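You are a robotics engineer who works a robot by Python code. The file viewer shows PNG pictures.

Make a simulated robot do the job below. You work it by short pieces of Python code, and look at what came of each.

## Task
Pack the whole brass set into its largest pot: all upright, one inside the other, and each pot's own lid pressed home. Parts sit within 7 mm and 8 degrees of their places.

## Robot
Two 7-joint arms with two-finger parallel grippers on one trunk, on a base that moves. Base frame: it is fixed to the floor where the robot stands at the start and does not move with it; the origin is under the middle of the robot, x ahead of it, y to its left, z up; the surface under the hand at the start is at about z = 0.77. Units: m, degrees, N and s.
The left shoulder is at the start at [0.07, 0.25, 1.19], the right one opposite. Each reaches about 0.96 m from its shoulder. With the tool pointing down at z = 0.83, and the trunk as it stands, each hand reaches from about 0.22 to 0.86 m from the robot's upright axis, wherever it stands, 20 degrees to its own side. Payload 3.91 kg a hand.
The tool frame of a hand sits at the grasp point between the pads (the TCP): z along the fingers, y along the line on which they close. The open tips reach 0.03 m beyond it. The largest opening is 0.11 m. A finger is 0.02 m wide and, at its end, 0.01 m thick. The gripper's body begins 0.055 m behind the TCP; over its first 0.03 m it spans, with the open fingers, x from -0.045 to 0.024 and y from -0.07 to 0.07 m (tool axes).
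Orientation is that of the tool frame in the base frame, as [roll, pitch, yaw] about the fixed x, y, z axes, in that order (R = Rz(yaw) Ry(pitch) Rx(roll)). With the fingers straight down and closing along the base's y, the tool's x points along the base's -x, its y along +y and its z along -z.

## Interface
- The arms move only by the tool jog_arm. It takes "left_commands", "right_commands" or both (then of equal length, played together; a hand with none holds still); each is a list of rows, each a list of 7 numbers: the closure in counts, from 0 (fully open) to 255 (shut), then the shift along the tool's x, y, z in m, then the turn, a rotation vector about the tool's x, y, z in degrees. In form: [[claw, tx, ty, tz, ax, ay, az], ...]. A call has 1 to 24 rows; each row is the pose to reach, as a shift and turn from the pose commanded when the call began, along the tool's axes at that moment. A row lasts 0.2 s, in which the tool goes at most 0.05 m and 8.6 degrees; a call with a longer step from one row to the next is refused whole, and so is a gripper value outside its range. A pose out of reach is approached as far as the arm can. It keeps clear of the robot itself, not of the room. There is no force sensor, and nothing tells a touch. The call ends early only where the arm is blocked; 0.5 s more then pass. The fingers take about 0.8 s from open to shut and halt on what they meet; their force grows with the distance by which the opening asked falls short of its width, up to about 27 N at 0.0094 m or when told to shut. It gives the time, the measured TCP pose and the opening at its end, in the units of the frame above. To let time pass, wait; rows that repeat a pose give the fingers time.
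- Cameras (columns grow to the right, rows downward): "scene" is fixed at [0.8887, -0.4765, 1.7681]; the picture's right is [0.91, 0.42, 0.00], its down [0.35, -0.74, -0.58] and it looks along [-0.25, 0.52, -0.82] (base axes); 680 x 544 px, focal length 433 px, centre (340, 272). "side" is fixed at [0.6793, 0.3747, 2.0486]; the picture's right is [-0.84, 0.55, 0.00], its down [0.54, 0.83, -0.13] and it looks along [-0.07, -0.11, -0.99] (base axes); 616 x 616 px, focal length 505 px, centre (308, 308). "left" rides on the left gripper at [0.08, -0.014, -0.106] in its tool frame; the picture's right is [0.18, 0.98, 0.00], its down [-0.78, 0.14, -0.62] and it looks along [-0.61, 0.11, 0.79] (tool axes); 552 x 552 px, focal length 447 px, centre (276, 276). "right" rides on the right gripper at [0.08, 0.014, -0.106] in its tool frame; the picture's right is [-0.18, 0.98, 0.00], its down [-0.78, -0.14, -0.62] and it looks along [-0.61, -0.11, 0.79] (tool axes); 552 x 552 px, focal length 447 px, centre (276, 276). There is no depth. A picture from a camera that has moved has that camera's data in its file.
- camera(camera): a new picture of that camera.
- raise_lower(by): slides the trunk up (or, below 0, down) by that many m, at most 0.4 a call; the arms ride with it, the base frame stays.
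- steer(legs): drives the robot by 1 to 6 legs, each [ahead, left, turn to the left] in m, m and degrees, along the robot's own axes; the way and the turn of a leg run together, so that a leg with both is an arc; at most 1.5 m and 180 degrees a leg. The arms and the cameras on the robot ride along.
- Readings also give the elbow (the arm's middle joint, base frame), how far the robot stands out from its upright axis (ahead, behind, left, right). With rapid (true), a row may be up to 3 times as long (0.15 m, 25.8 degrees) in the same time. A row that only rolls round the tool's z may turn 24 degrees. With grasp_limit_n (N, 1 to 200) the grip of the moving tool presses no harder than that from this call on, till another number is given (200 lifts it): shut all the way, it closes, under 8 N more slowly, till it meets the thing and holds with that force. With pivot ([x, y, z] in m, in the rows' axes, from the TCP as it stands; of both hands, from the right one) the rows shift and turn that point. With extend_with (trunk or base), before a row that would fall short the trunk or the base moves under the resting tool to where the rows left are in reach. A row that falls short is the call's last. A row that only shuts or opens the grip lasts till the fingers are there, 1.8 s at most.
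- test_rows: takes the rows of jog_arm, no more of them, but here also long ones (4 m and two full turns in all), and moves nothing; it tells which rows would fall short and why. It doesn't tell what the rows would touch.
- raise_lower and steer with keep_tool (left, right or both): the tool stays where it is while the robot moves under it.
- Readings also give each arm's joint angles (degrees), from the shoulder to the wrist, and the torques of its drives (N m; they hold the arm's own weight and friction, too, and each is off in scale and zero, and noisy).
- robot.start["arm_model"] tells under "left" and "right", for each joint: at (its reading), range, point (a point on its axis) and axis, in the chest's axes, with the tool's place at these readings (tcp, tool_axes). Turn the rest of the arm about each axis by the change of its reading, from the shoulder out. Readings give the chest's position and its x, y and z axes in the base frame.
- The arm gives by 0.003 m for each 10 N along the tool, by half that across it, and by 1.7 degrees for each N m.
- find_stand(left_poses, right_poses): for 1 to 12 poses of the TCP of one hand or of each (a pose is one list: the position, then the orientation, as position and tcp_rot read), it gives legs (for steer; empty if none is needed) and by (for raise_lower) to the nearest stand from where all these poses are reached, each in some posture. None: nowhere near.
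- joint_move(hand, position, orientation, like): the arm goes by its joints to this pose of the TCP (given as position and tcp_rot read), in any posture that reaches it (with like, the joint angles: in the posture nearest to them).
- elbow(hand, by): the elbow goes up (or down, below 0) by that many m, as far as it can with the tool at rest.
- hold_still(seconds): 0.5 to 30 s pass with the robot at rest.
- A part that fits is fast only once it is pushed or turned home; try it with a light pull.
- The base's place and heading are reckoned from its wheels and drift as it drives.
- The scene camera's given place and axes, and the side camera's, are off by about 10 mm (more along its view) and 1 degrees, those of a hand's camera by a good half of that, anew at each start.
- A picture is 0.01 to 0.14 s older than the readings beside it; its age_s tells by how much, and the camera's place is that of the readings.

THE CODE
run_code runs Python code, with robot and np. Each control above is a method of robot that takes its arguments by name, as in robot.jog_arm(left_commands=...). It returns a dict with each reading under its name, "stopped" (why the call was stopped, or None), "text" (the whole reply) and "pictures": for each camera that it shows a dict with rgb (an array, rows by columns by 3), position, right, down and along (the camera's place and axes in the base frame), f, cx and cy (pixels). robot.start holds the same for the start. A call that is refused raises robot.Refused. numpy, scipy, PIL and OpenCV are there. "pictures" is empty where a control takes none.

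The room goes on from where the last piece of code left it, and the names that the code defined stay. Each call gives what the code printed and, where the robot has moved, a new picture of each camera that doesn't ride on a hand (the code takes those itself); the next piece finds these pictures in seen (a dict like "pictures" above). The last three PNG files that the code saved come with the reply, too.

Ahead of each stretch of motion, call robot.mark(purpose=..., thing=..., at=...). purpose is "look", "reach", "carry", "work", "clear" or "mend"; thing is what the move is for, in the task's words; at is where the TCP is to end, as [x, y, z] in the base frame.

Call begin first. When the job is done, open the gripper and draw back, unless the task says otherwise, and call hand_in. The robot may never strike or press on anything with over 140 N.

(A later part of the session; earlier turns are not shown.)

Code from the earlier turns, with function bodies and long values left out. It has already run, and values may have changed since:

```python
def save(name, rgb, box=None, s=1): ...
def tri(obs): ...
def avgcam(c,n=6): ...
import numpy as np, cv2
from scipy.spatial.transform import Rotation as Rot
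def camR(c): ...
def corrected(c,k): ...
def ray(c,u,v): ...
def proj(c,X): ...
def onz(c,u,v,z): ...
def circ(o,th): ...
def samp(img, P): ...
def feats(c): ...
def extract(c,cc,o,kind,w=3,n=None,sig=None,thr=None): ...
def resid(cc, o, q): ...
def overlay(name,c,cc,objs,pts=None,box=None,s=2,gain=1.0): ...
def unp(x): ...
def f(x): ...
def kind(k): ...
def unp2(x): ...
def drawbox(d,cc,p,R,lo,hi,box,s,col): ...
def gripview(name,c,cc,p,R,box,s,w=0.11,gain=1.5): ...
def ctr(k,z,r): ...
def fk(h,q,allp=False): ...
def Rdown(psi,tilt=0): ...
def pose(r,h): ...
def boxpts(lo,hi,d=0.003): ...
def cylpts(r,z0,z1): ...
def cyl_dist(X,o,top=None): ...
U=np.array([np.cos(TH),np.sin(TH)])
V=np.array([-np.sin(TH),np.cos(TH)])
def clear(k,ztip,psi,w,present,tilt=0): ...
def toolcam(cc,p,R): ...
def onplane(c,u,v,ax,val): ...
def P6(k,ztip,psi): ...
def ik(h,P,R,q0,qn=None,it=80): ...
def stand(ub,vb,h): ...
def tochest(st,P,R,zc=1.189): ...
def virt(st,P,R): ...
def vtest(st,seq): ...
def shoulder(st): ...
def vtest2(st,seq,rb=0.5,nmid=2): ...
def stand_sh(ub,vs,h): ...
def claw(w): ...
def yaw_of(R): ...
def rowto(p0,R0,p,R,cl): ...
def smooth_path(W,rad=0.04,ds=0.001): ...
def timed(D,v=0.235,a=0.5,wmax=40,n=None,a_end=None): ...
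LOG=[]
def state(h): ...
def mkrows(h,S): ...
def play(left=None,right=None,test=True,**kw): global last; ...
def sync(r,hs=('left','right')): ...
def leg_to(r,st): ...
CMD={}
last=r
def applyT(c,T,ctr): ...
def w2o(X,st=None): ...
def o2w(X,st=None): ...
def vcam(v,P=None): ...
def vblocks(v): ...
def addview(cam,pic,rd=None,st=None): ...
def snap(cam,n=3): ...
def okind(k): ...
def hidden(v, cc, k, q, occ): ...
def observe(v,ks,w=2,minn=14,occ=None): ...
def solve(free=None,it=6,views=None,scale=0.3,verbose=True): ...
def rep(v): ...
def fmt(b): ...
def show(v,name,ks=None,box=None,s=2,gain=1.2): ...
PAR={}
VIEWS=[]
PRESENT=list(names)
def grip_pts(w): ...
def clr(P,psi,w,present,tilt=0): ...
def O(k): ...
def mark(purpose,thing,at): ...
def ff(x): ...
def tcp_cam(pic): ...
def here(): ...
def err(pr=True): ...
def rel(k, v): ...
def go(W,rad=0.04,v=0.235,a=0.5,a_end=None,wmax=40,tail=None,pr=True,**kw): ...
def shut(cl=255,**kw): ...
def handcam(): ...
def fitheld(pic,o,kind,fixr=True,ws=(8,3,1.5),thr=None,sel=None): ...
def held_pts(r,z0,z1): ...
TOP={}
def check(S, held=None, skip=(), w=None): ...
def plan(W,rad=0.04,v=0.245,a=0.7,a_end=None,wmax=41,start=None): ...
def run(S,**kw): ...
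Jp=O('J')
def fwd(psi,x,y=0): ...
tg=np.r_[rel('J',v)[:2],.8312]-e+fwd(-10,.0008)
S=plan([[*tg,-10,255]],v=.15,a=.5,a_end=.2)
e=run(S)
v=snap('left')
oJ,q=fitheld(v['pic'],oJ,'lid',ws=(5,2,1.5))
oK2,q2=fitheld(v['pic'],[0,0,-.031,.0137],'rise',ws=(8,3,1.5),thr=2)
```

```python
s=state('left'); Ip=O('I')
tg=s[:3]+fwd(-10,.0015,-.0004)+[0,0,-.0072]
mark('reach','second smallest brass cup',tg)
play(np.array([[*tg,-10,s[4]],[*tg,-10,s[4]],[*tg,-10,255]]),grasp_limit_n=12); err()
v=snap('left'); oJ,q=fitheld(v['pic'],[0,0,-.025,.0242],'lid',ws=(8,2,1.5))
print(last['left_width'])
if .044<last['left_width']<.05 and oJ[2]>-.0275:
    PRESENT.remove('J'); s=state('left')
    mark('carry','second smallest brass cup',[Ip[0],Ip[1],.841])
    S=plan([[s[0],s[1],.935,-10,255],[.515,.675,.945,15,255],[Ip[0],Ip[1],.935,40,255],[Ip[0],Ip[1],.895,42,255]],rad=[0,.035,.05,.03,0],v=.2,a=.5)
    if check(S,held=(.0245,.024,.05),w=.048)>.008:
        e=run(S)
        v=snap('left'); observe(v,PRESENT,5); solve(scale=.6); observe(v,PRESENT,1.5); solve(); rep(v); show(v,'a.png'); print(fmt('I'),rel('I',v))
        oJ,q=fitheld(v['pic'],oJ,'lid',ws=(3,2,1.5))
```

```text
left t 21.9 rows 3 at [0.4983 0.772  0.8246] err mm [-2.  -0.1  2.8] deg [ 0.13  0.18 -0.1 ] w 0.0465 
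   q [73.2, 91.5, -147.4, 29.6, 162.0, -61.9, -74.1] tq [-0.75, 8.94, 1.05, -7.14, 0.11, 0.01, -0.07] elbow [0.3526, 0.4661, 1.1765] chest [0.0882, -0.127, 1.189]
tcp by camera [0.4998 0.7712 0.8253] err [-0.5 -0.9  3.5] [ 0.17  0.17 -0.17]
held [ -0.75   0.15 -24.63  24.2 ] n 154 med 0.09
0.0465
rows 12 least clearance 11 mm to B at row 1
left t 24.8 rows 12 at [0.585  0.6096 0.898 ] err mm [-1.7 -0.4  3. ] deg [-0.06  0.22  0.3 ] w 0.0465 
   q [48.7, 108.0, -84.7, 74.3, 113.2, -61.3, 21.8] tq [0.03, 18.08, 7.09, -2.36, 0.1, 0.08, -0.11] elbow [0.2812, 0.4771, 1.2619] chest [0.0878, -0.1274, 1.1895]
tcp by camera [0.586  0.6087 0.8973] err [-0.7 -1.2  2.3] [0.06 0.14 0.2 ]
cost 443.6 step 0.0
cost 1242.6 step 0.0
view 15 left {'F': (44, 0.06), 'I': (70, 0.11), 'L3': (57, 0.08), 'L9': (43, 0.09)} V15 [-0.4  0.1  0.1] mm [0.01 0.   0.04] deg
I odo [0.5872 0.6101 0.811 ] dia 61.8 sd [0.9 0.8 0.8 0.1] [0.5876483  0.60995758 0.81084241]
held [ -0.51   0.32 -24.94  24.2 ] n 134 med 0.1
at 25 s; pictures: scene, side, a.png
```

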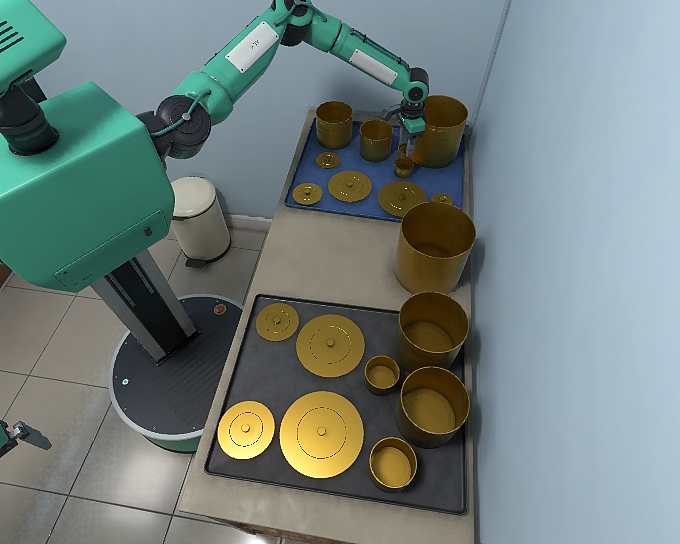

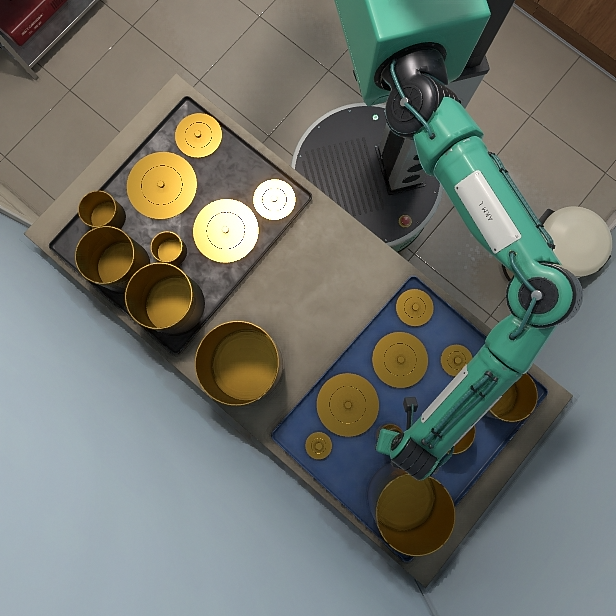

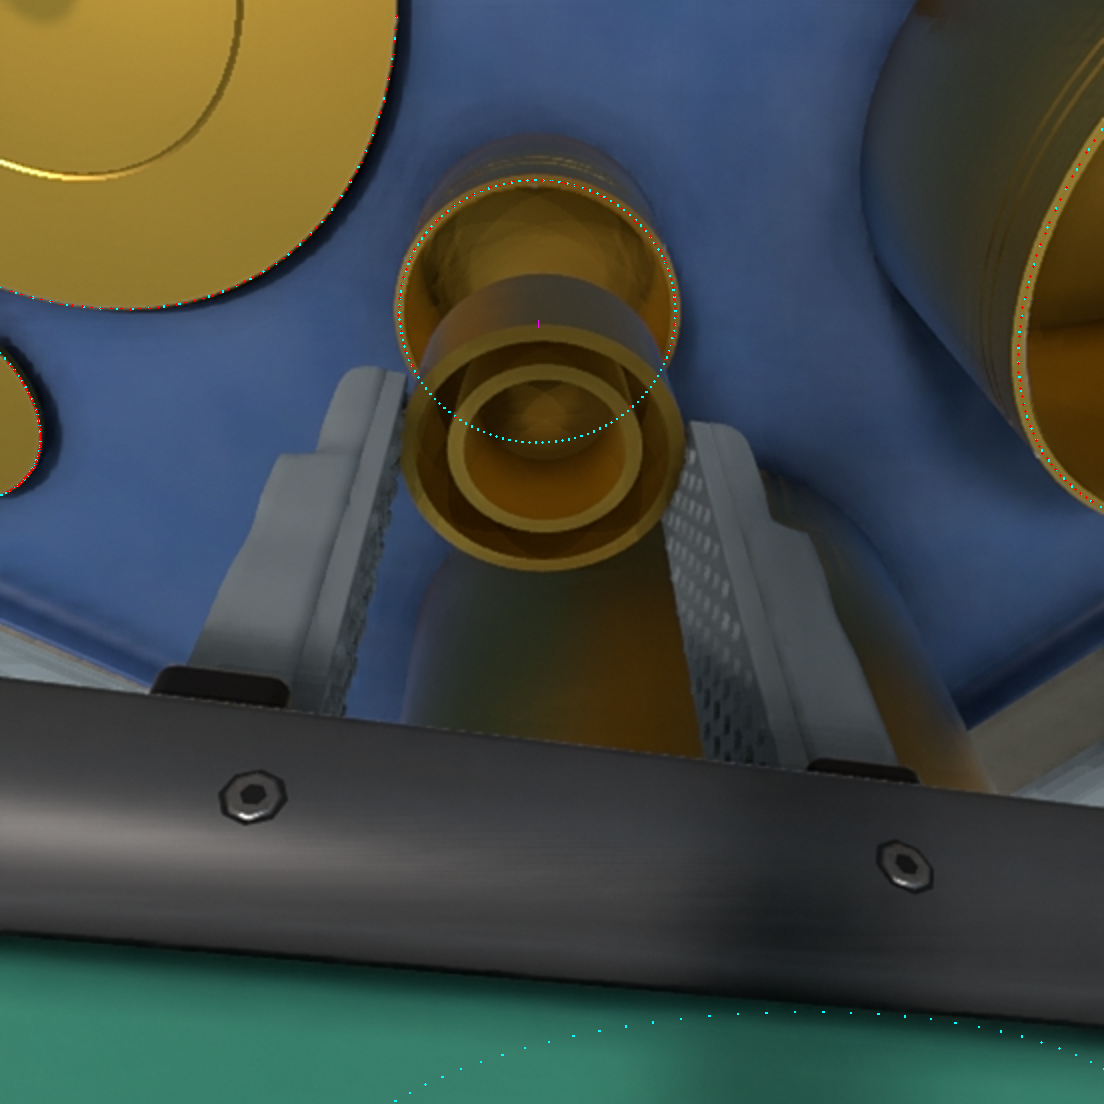

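```python
E_=np.array([ (l['p']+l.get('pc',l['p']))/2-l['cmd'][:3] for l in LOG if l['h']=='left']); print((E_*1000).round(1),E_.mean(0))
CMD['left'][0]=CMD['left'][0]+E_.mean(0); NL0=len(LOG)
tg=np.r_[(rel('I',v)[:2]+O('I')[:2])/2,.8412]+fwd(42,.0005)
S=plan([[*tg,42,255]],v=.12,a=.5,a_end=.2); check(S,w=.048,skip='I'); e=run(S)
v=snap('left'); oI,q=fitheld(v['pic'],[0,0,-.031,.0323],'lid',ws=(8,2,1.5))
if np.hypot(*oI[:2])<.0035 and oI[2]>-.0335:
    mark('clear','second smallest brass cup',state('left'))
    shut(claw(.053))
    v=snap('left')
overlay('a.png',v['pic'],handcam(),{'':oI},box=(130,100,420,350),s=4,gain=1.5)
```

```text
[[-1.3 -0.1  1.9]
 [-2.1  1.5  1.7]
 [-2.1  1.7  1.6]
 [-1.3 -1.1  1. ]
 [-1.2 -1.1  2.4]
 [-2.6 -0.1  1. ]
 [-3.4 -0.1  3.3]
 [-1.3 -0.5  3.1]
 [-1.2 -0.8  2.7]] [-1.82974060e-03 -7.36953199e-05  2.07717001e-03]
rows 5 least clearance 13 mm to B at row 5
left t 26.1 rows 5 at [0.5879 0.6109 0.8416] err mm [0.1 0.6 0.4] deg [0.01 0.14 0.3 ] w 0.0465 
   q [48.0, 103.0, -90.6, 70.3, 116.3, -55.2, 19.7] tq [0.42, 16.86, 5.87, -2.22, 0.16, -0.05, -0.03] elbow [0.3077, 0.4744, 1.2384] chest [0.0874, -0.1284, 1.1895]
tcp by camera [0.5889 0.6111 0.842 ] err [1.1 0.8 0.8] [0.07 0.08 0.2 ]
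held [ -0.8    0.26 -32.01  32.3 ] n 124 med 0.1
left t 26.7 rows 1 at [0.5882 0.6105 0.8416] err mm [0.4 0.2 0.4] deg [-0.06  0.22  0.3 ] w 0.0525 
   q [48.0, 103.0, -90.6, 70.2, 116.4, -55.3, 19.6] tq [0.72, 17.51, 5.34, -1.74, 0.18, -0.01, -0.11] elbow [0.3077, 0.4744, 1.2384] chest [0.0874, -0.1287, 1.1894]
at 27 s; pictures: scene, side, a.png
```

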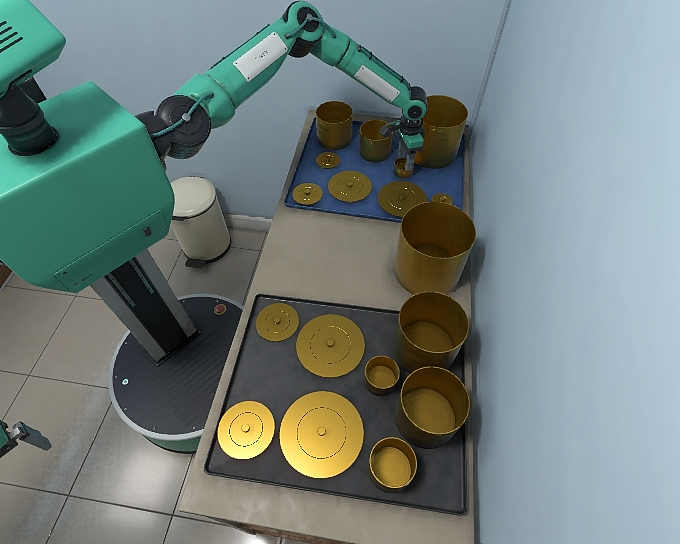

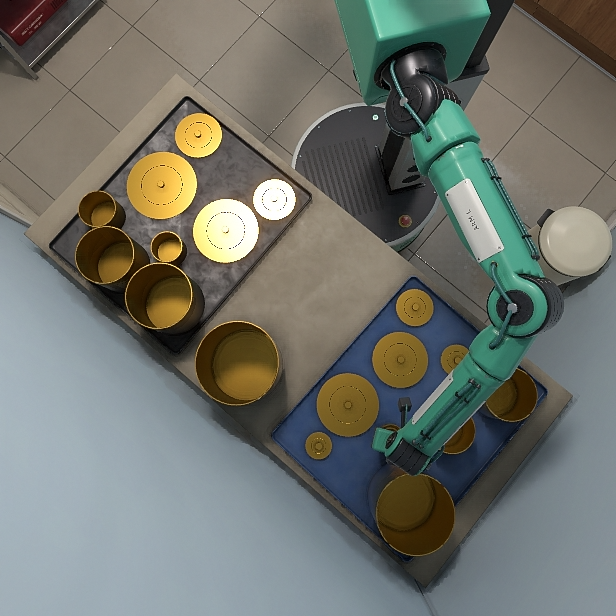

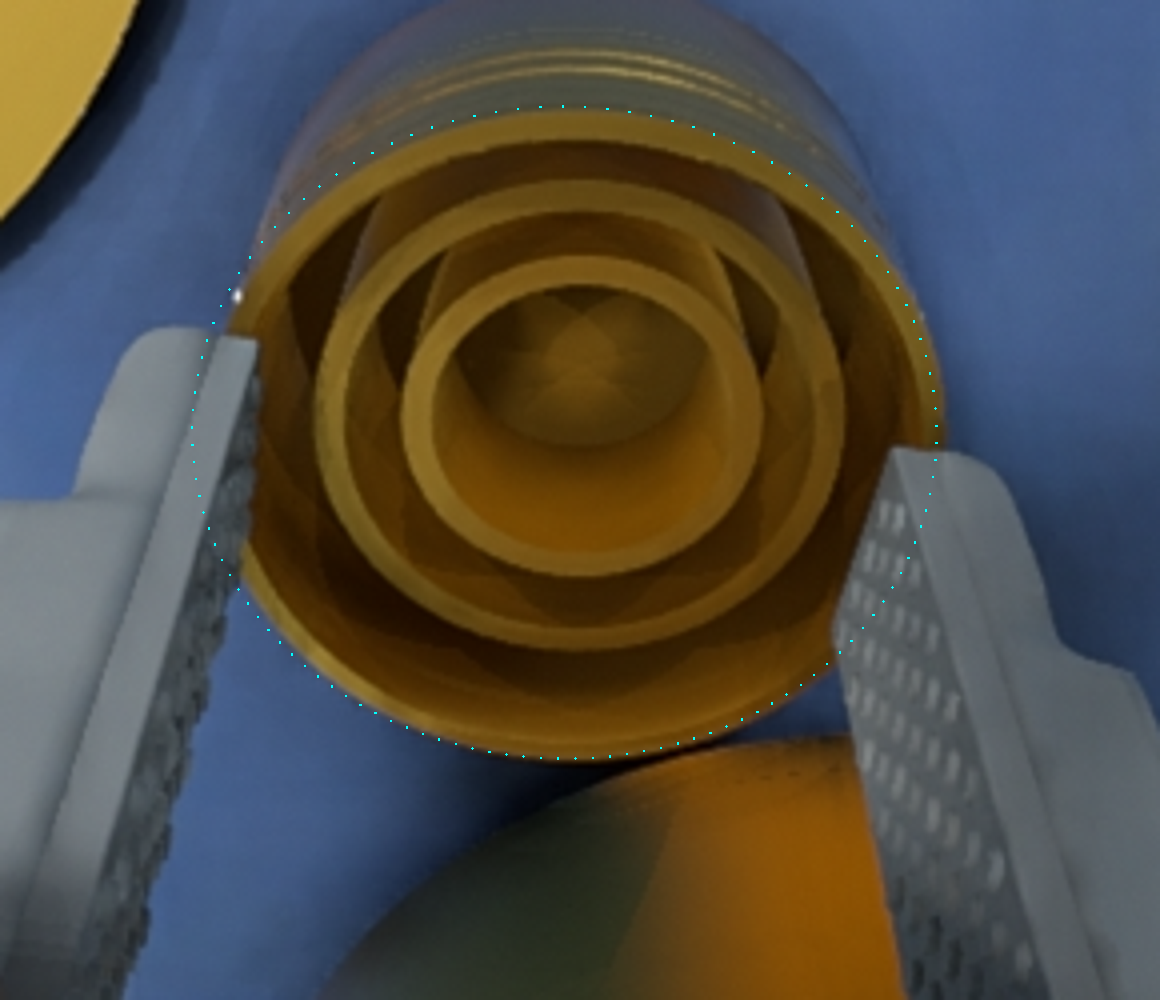

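```python
oI,q=fitheld(v['pic'],oI,'lid',ws=(4,2,1.5))
def hand2odo(o,s=None):
    s=state('left') if s is None else s
    return s[:3]+fwd(s[3],o[0],o[1])+[0,0,o[2]]
Icmd=hand2odo(oI); print('I by command',Icmd,fmt('I'))
Lp=O('L9'); s=state('left'); print(Lp)
W0=claw(.034)
S=plan([[s[0],s[1],.875,42,s[4]],[Lp[0],Lp[1],.868,42,W0],[Lp[0],Lp[1],Lp[2]+.0315,42,W0]],rad=[0,.03,.04,0],v=.22,a=.6,a_end=.25)
check(S,skip=('I','L9'))
mark('reach','lid of the smallest lidded pot',S[-1]); e=run(S)
v=snap('left'); oL,q=fitheld(v['pic'],[0,0,-.0315,.0326],'lid',ws=(8,2,1.5))
overlay('a.png',v['pic'],handcam(),{'':oL,' ':np.r_[oL[:2],oL[2]+.010,.008]},box=(130,100,420,350),s=4,gain=1.5)
```

```text
held [ -0.76   1.28 -32.    32.3 ] n 136 med 0.09
I by command [0.58638105 0.61078952 0.80920241] I odo [0.5872 0.6101 0.811 ] dia 61.8 sd [0.9 0.8 0.8 0.1]
[0.74596208 0.53460001 0.78066   ]
rows 9 least clearance 13 mm to B at row 1
left t 28.8 rows 9 at [0.7451 0.5343 0.8126] err mm [-0.9 -0.3  0.4] deg [0.  0.  0.1] w 0.0347 
   q [47.7, 82.3, -72.5, 54.1, 100.6, -67.0, 29.6] tq [9.28, 17.96, 6.45, -0.97, 0.23, 0.06, -0.11] elbow [0.4143, 0.4391, 1.1447] chest [0.0883, -0.1287, 1.1895]
tcp by camera [0.7462 0.5344 0.8131] err [ 0.3 -0.2  1. ] [ 0.12 -0.02  0.09]
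numpy/_core/fromnumeric.py:3860: RuntimeWarning: Mean of empty slice.
  return _methods._mean(a, axis=axis, dtype=dtype,
numpy/_core/_methods.py:144: RuntimeWarning: invalid value encountered in scalar divide
  ret = ret.dtype.type(ret / rcount)
held [  0.    0.  -31.5  32.6] n 0 med nan
at 29 s; pictures: scene, side, a.png
```

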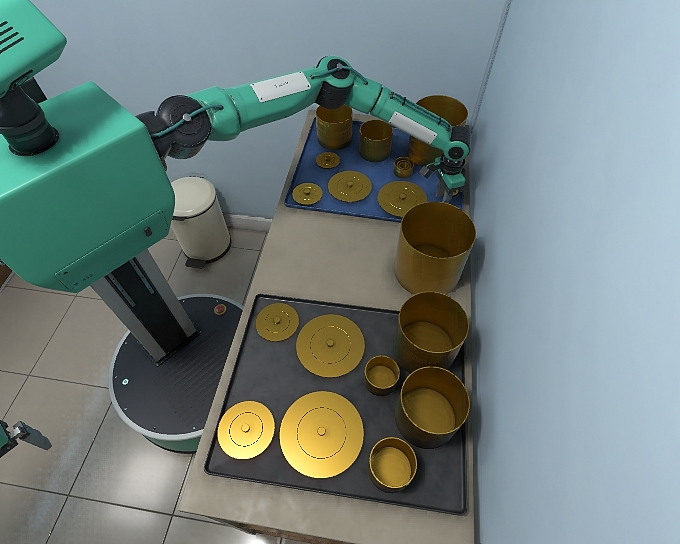

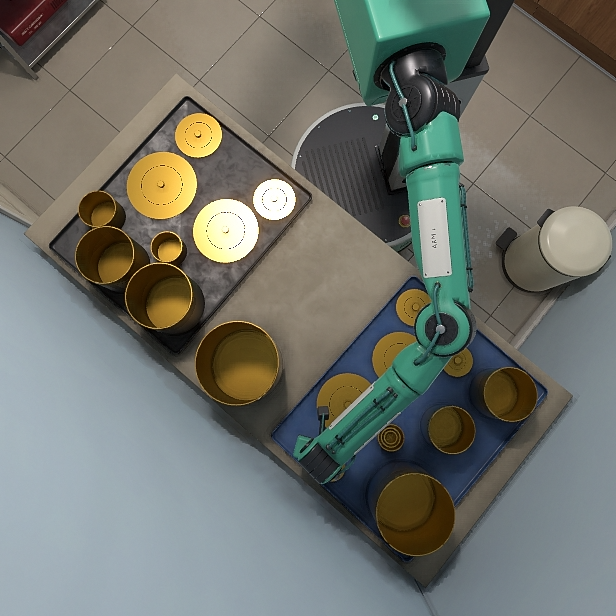

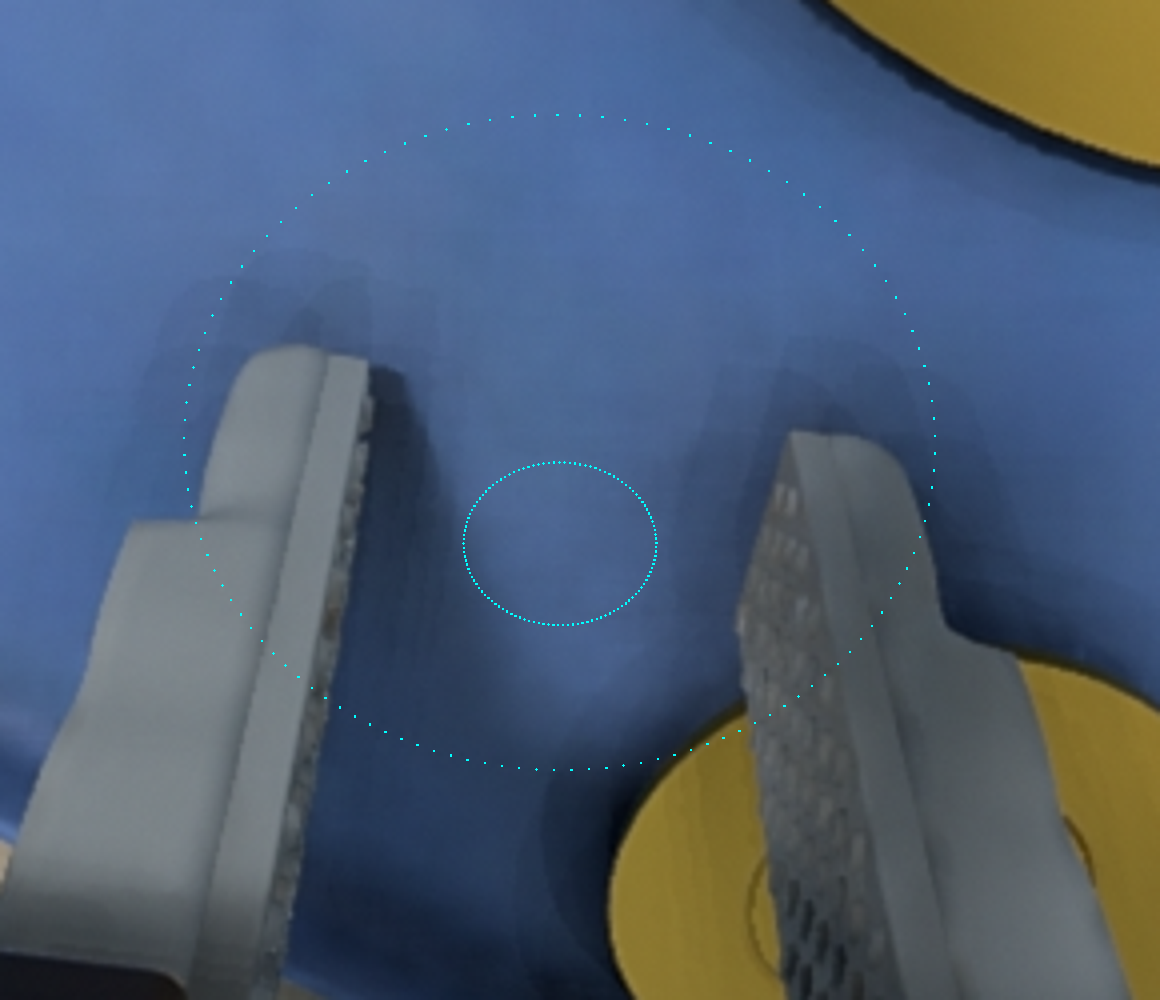

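```python
print(S.round(4)); print(last['text'])
overlay('a.png',v['pic'],vcam(v),{k:PAR[k] for k in ['L9','L3','B']},s=2,gain=1.5)
vs_=snap('side'); vc_=snap('scene')
overlay('b.png',vs_['pic'],vcam(vs_),{k:PAR[k] for k in ['L9','L3','B','I']},box=(260,370,460,540),s=6,gain=1.6)
overlay('c.png',vc_['pic'],vcam(vc_),{k:PAR[k] for k in ['L9','L3','B','I']},box=(370,120,490,230),s=9,gain=1.6)
```

```text
[[  0.5885   0.61     0.8537  42.     132.3237]
 [  0.6088   0.6003   0.8736  42.     137.974 ]
 [  0.6454   0.5828   0.8725  42.     148.1696]
 [  0.682    0.5652   0.8708  42.     158.3655]
 [  0.7171   0.5484   0.8688  42.     168.1483]
 [  0.7405   0.5372   0.8534  42.     174.6474]
 [  0.7459   0.5346   0.8319  42.     176.1571]
 [  0.746    0.5346   0.8178  42.     176.1818]
 [  0.746    0.5346   0.8122  42.     176.1818]]
t: 28.8
left_position: [0.7451, 0.5343, 0.8126]
left_tcp_rot: [180.0, 0.0, -137.9]
left_width: 0.0347
left_joint angles: [47.7, 82.3, -72.5, 54.1, 100.6, -67.0, 29.6]
left_joint torques: [9.28, 17.96, 6.45, -0.97, 0.23, 0.06, -0.11]
left_elbow: [0.4143, 0.4391, 1.1447]
right_position: [0.3375, -0.5785, 1.0406]
right_tcp_rot: [-179.9, -0.1, 161.2]
right_width: 0.1101
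right_joint angles: [84.5, 79.9, -75.9, 135.8, -84.5, 96.8, -123.9]
right_joint torques: [7.85, 2.05, 9.08, -3.4, 0.06, 0.28, -0.08]
right_elbow: [0.0338, -0.7872, 1.1859]
left joints allow a turn about the tool's z of: [200.0, -140.0]
trunk travel left (down, up): [-0.625, 0.315]
robot x, y, heading: [0.0869, -0.1255, -18.6]
stands out: [0.473, 0.29, 0.894, 0.713]
chest position: [0.0883, -0.1287, 1.1895]
chest axes: [[0.9473, -0.3202, -0.0024], [0.3202, 0.9474, -0.001], [0.0026, 0.0002, 1.0]]
at 29 s; pictures: a.png, b.png, c.png
```

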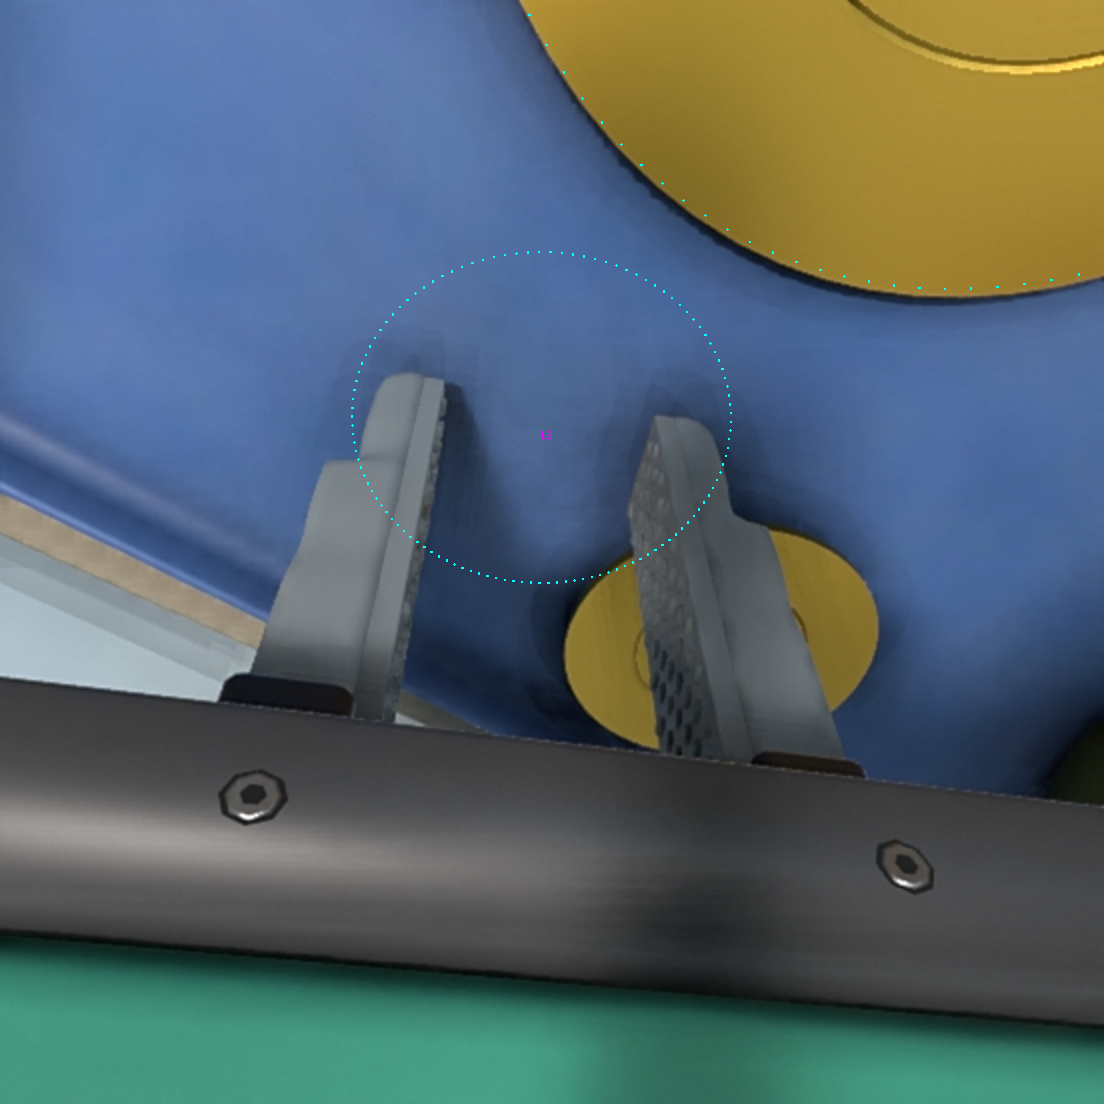

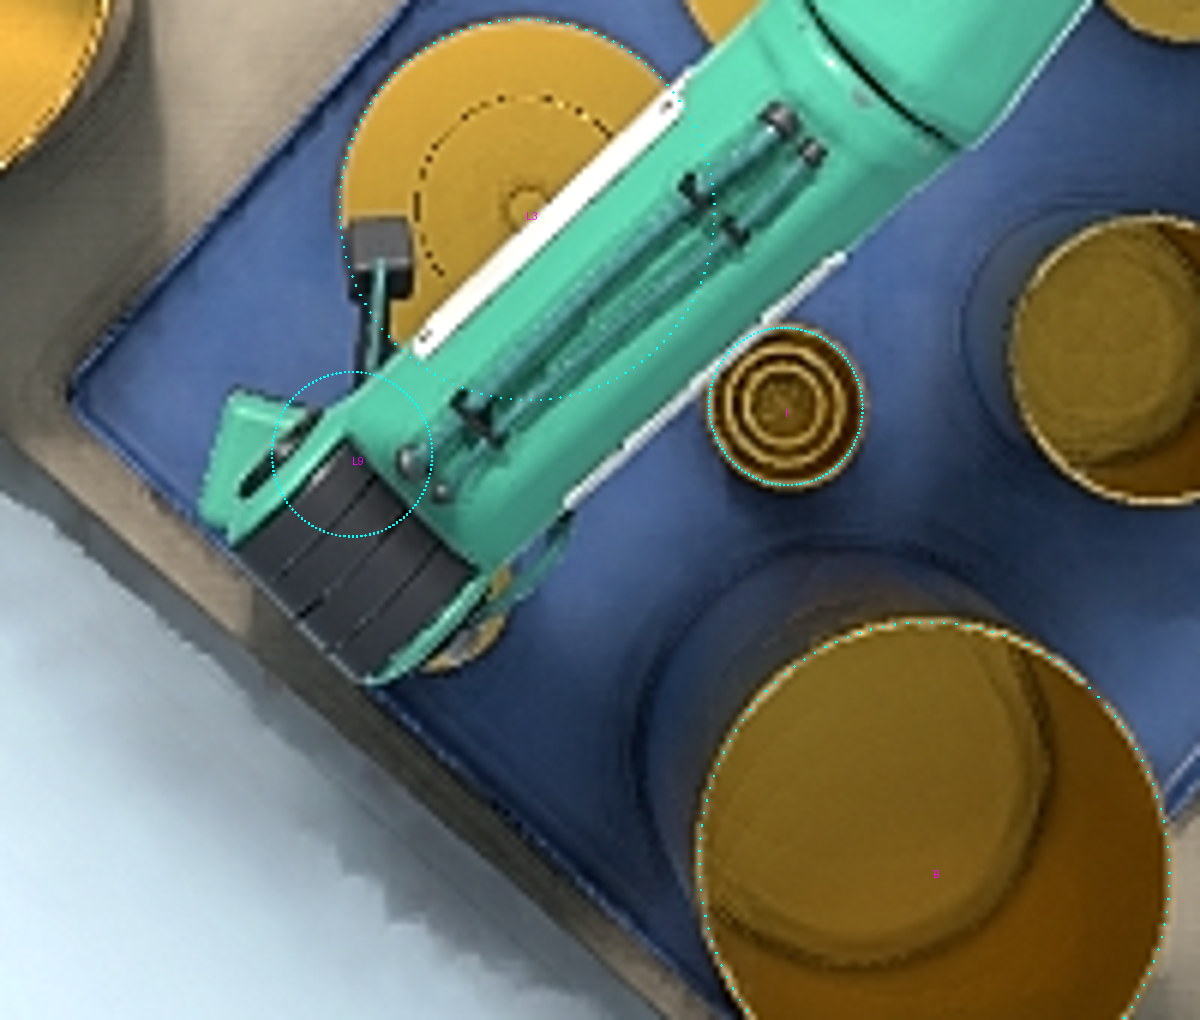

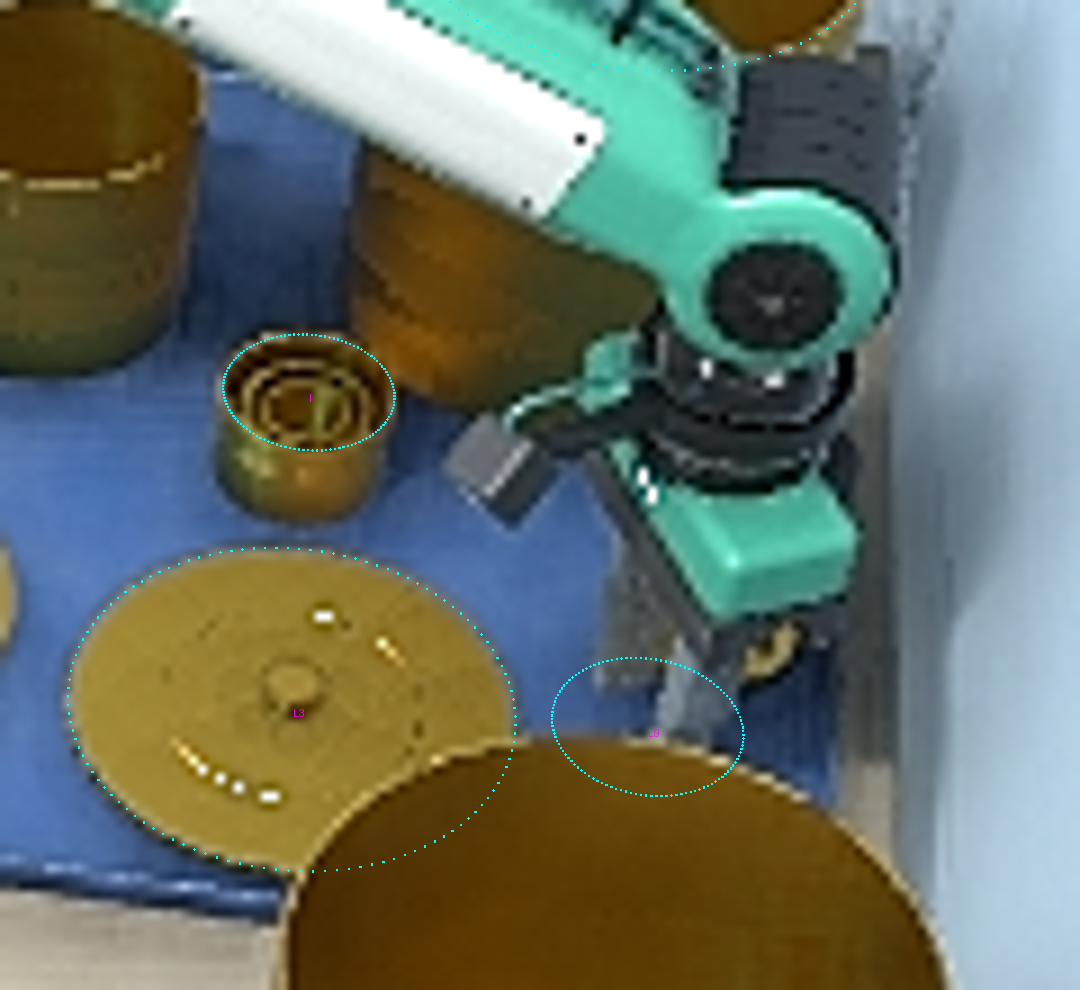

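```python
vh=v
hc=handcam()
X=onz(hc,721/2,640/2,-.031); print(X)
oL,q=fitheld(vh['pic'],[X[0],X[1],-.031,.0326],'lid',ws=(8,3,1.5))
X=onz(hc,480,10,-.031)
o3=np.r_[Rot.from_euler('z',-42,degrees=True).apply(O('L3')-state('left')[:3]),PAR['L3'][3]]; print(o3)
o3f,q3=fitheld(vh['pic'],o3,'lid',ws=(8,3,1.5))
Ln=hand2odo(oL); print('new lid place',Ln,'u,v',o2w(Ln)[:2]@U,o2w(Ln)[:2]@V)
overlay('a.png',vh['pic'],hc,{'':oL,' ':o3f},[q,q3],s=2,gain=1.5)
# back wall: foot line from the pictures
save('b.png',np.clip(VIEWS[11]['pic']['rgb']*1.6,0,255),(380,250,552,420),6)
save('c.png',np.clip(VIEWS[4]['pic']['rgb']*1.4,0,255),(420,0,540,150),8)
```

```text
[ 0.03956261  0.04515328 -0.031     ]
held [ 43.32  46.04 -30.94  32.6 ] n 133 med 0.09
[-0.11526449  0.04468859 -0.03154185  0.07796576]
held [-114.02   45.88  -32.79   77.97] n 42 med 0.1
new lid place [0.74734647 0.59779766 0.78121767] u,v 0.8929220412980553 0.3494537280567385
at 29 s; pictures: a.png, b.png, c.png
```

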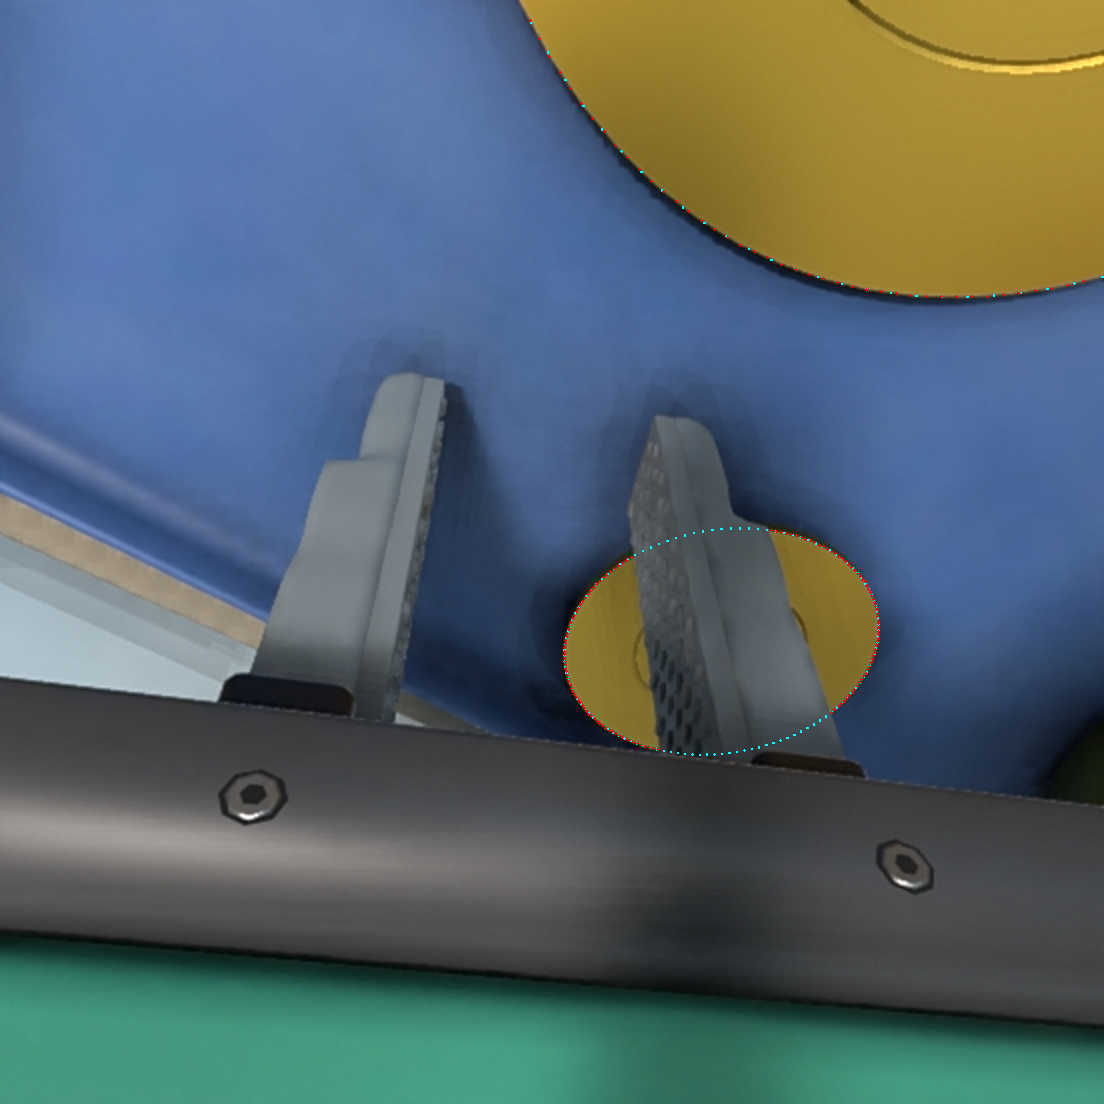

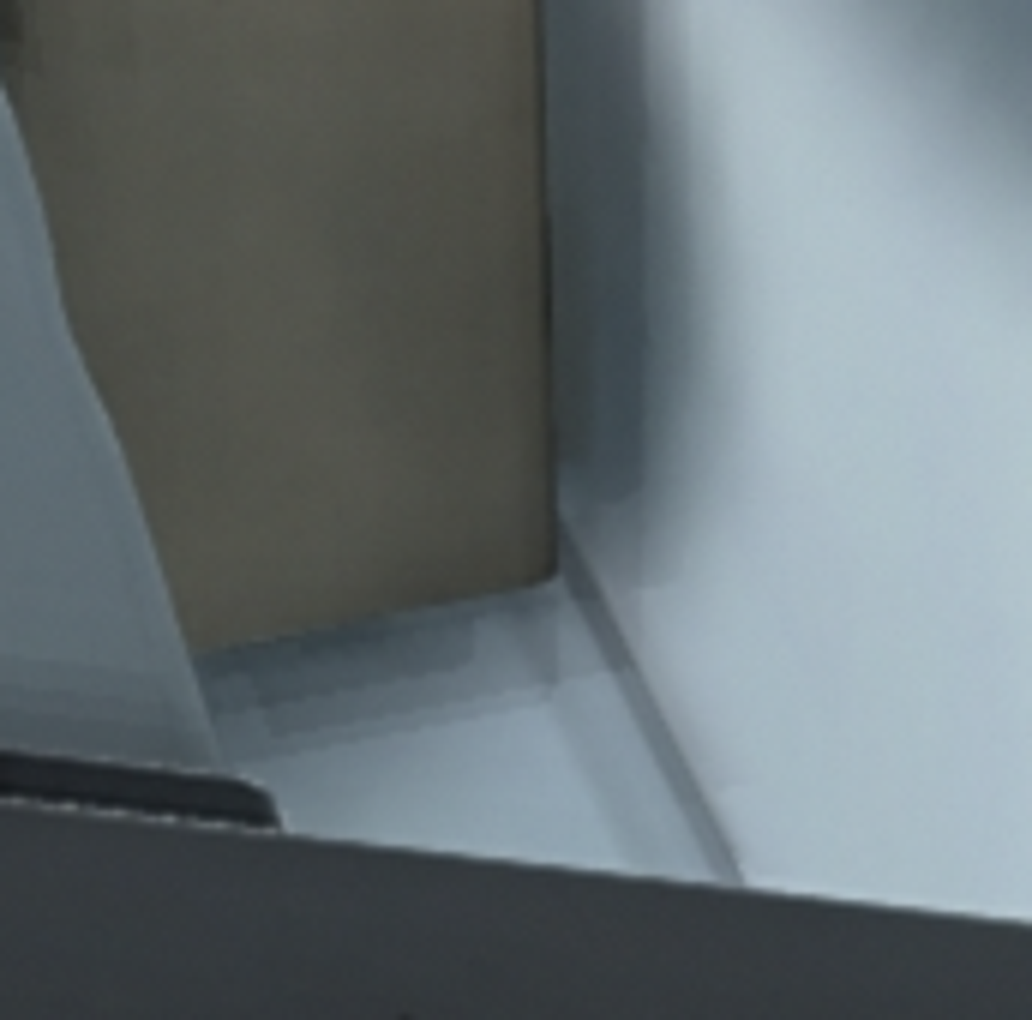

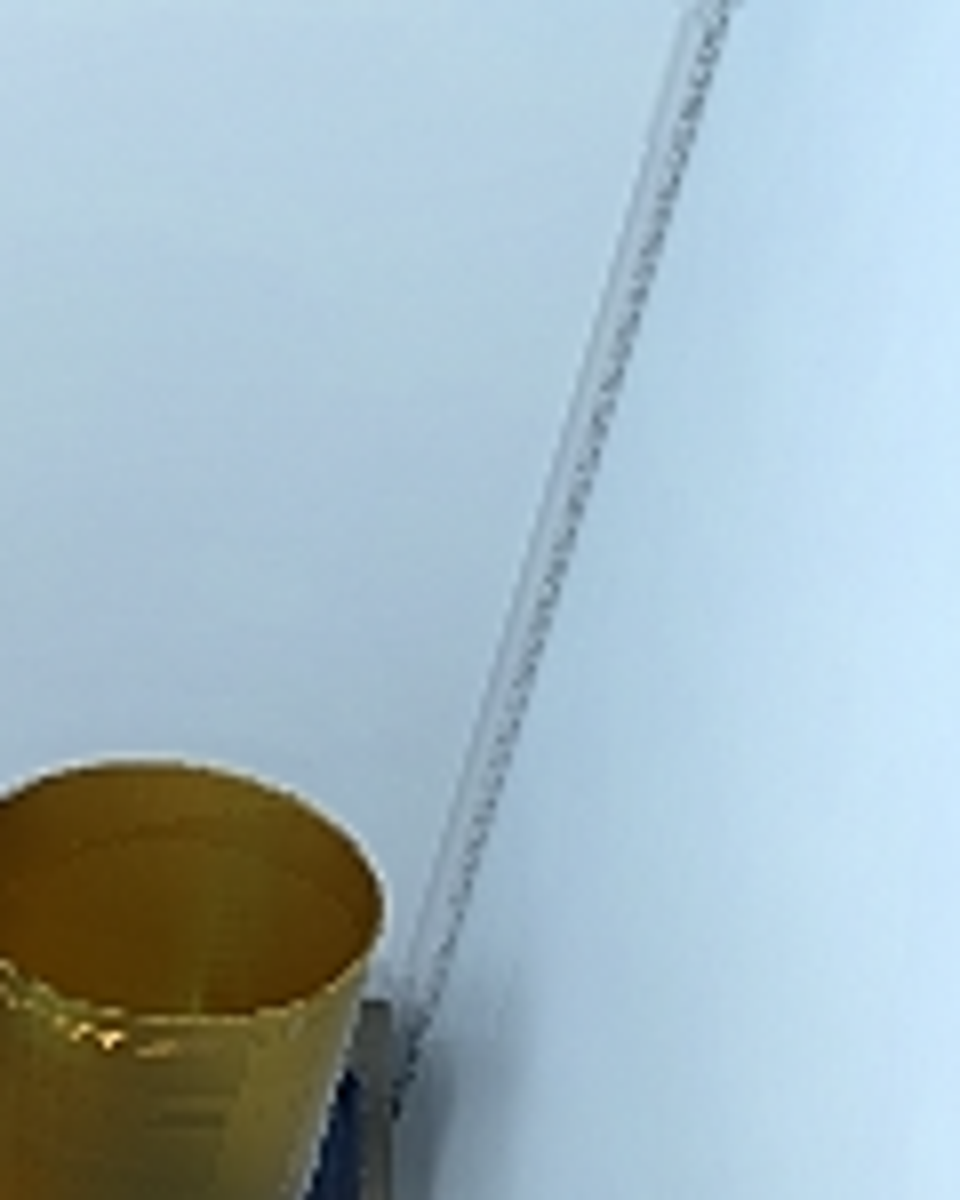

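```python
def hline(c,u,v):
    d=ray(c,u,v)[:2]; return c['position'][:2],d/np.linalg.norm(d)
def inter(a,b):
    t=np.linalg.solve(np.c_[a[1],-b[1]],b[0]-a[0]); return a[0]+a[1]*t[0]
for pa in [(508.5,0),(469.5,137.5)]:
  for pb in [(380+568/6,250+535/6),(380+735/6,250+880/6)]:
    X=inter(hline(vcam(VIEWS[4]),*pa),hline(vcam(VIEWS[11]),*pb)); print(round(X@U,3),round(X@V,3))
# wrist drum in the side picture
cs=vcam(vs_)
for u_,v_ in [(232,545),(365,683),(300,617)]:
    X=onz(cs,260+u_/6,370+v_/6,1.003); print('wrist',round(X[:2]@U,3),round(X[:2]@V,3))
print('tcp',o2w(state('left')[:3])[:2]@U)
```

```text
0.977 0.71
0.977 0.71
0.981 0.712
0.981 0.711
wrist 0.903 0.255
wrist 0.908 0.319
wrist 0.906 0.288
tcp 0.8731869899248371
at 29 s; pictures: none, as the robot has not moved
```

```python
s=state('left')
mark('mend','lid of the smallest lidded pot',Ln+[0,0,.031])
S=plan([[s[0],s[1],.848,42,s[4]],[Ln[0],Ln[1],.840,42,s[4]]],rad=[0,.018,0],v=.13,a=.4,a_end=.25); print(S.round(4))
e=run(S)
v=snap('left'); oL,q=fitheld(v['pic'],[0,0,Ln[2]-.84,.0326],'lid',ws=(8,3,1.5))
overlay('a.png',v['pic'],handcam(),{'':oL,' ':np.r_[oL[:2],oL[2]+.010,.008]},box=(160,70,400,300),s=5,gain=1.5)
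```

```text
[[  0.746    0.5346   0.8203  42.     176.1818]
 [  0.746    0.5369   0.8403  42.     176.1818]
 [  0.7465   0.5582   0.845   42.     176.1818]
 [  0.7469   0.5792   0.8424  42.     176.1818]
 [  0.7472   0.5925   0.8407  42.     176.1818]
 [  0.7473   0.5978   0.84    42.     176.1818]]
left t 30.7 rows 6 at [0.7466 0.5975 0.8392] err mm [-0.7 -0.3 -0.8] deg [0.  0.  0.1] w 0.0347 
   q [50.3, 79.1, -69.0, 38.4, 100.1, -73.1, 17.3] tq [9.49, 17.98, 5.18, -0.44, 0.24, 0.09, -0.03] elbow [0.4281, 0.4293, 1.1342] chest [0.0883, -0.1287, 1.1895]
tcp by camera [0.7473 0.5974 0.839 ] err [-0.  -0.4 -1. ] [ 0.04 -0.1   0.06]
held [  0.12   0.7  -57.76  32.6 ] n 158 med 0.09
at 31 s; pictures: scene, side, a.png
```

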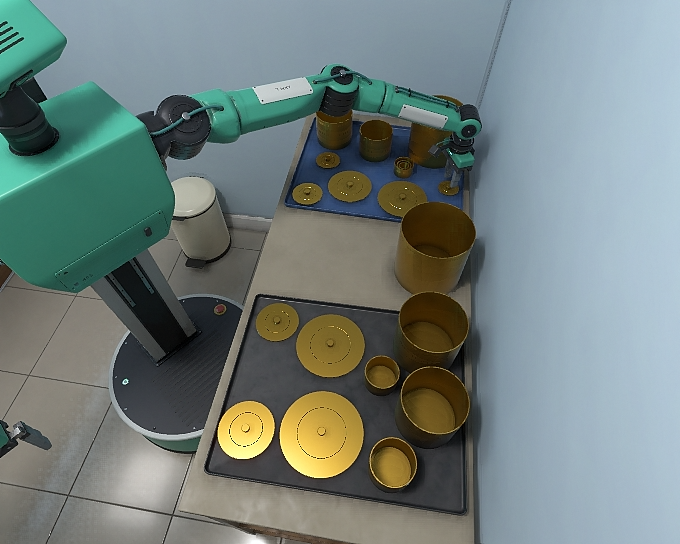

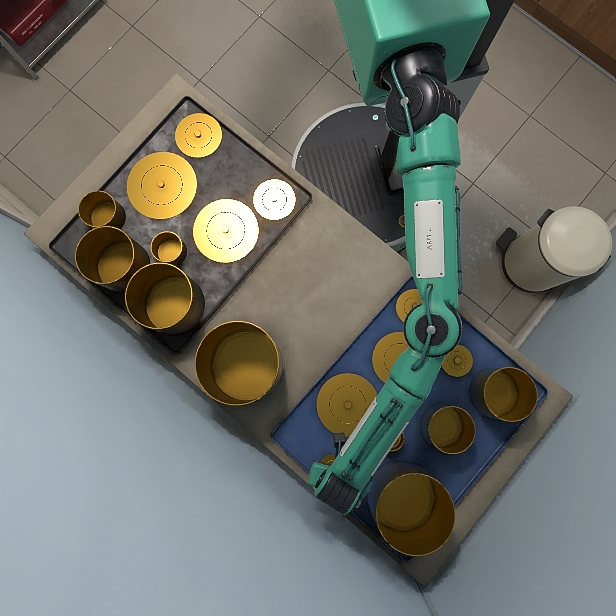

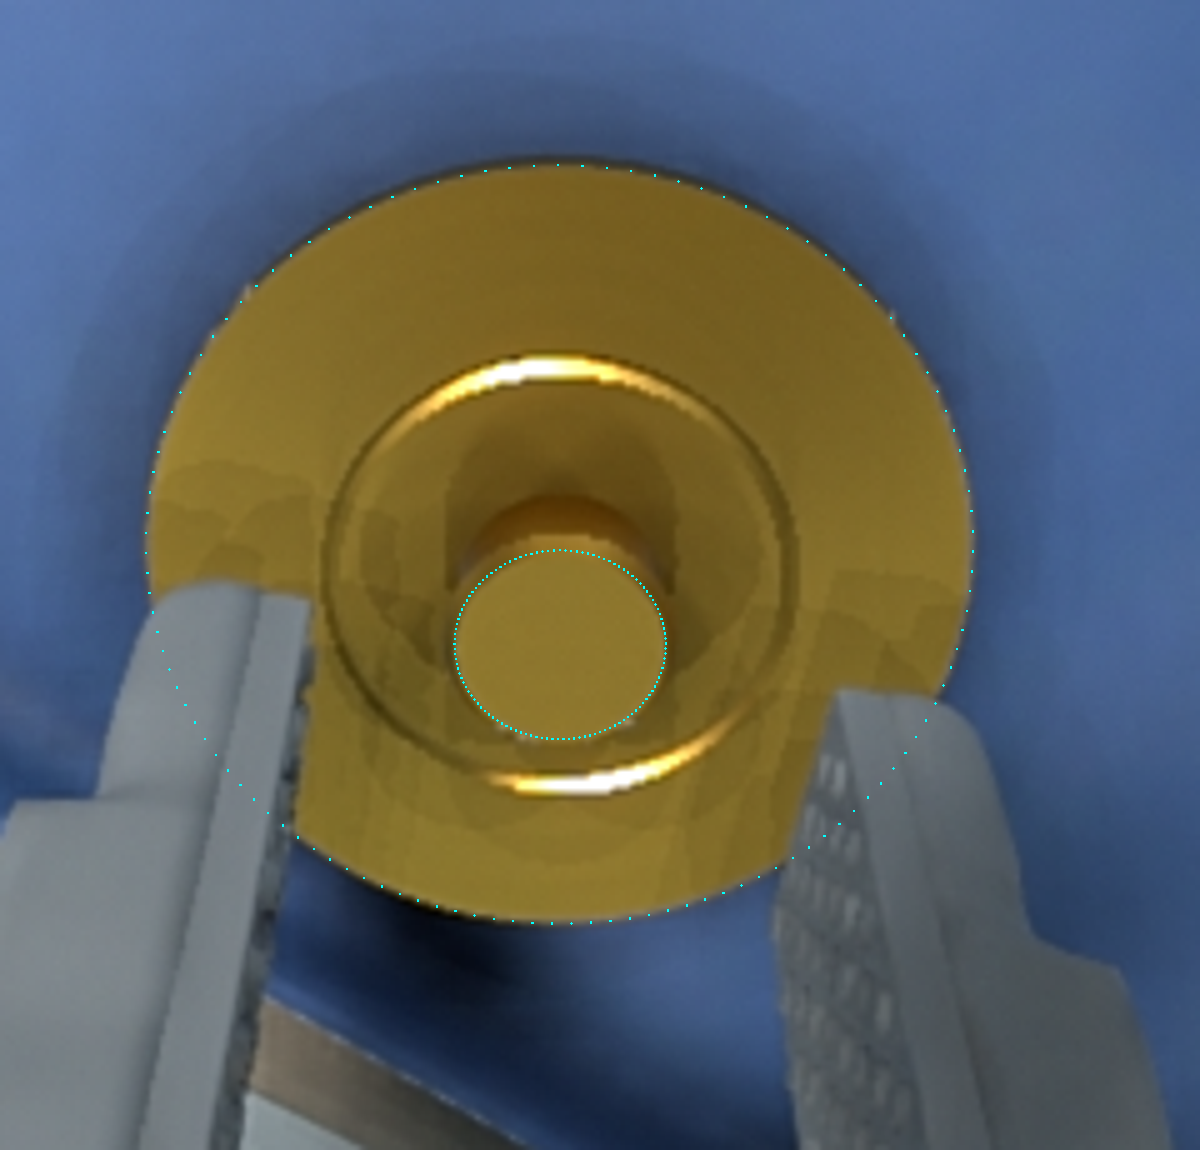

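```python
s=state('left'); tg=hand2odo(oL)+[0,0,.0315]
S=plan([[*tg,42,s[4]]],v=.05,a=.3,a_end=.1); print(S.round(4)); e=run(S)
v=snap('left'); oL,q=fitheld(v['pic'],[0,0,-.032,.0326],'lid',ws=(8,3,1.5))
overlay('a.png',v['pic'],handcam(),{'':oL,' ':np.r_[oL[:2],oL[2]+.0093,.0082]},box=(160,110,400,310),s=5,gain=1.5)
```

```text
[[  0.7472   0.598    0.833   42.     176.1818]
 [  0.7471   0.5982   0.8234  42.     176.1818]
 [  0.747    0.5983   0.8166  42.     176.1818]
 [  0.747    0.5984   0.8137  42.     176.1818]]
left t 31.8 rows 4 at [0.747  0.5993 0.8138] err mm [0.  0.9 0.1] deg [0.  0.  0.1] w 0.0347 
   q [50.2, 76.3, -72.5, 34.1, 103.2, -70.6, 14.9] tq [11.08, 17.98, 4.69, -1.31, 0.08, -0.07, -0.07] elbow [0.4419, 0.4212, 1.1227] chest [0.089, -0.1284, 1.191]
tcp by camera [0.7481 0.599  0.8137] err [ 1.2  0.6 -0.1] [ 0.04 -0.14  0.1 ]
held [ -0.63  -0.16 -31.89  32.6 ] n 149 med 0.1
at 32 s; pictures: scene, side, a.png
```

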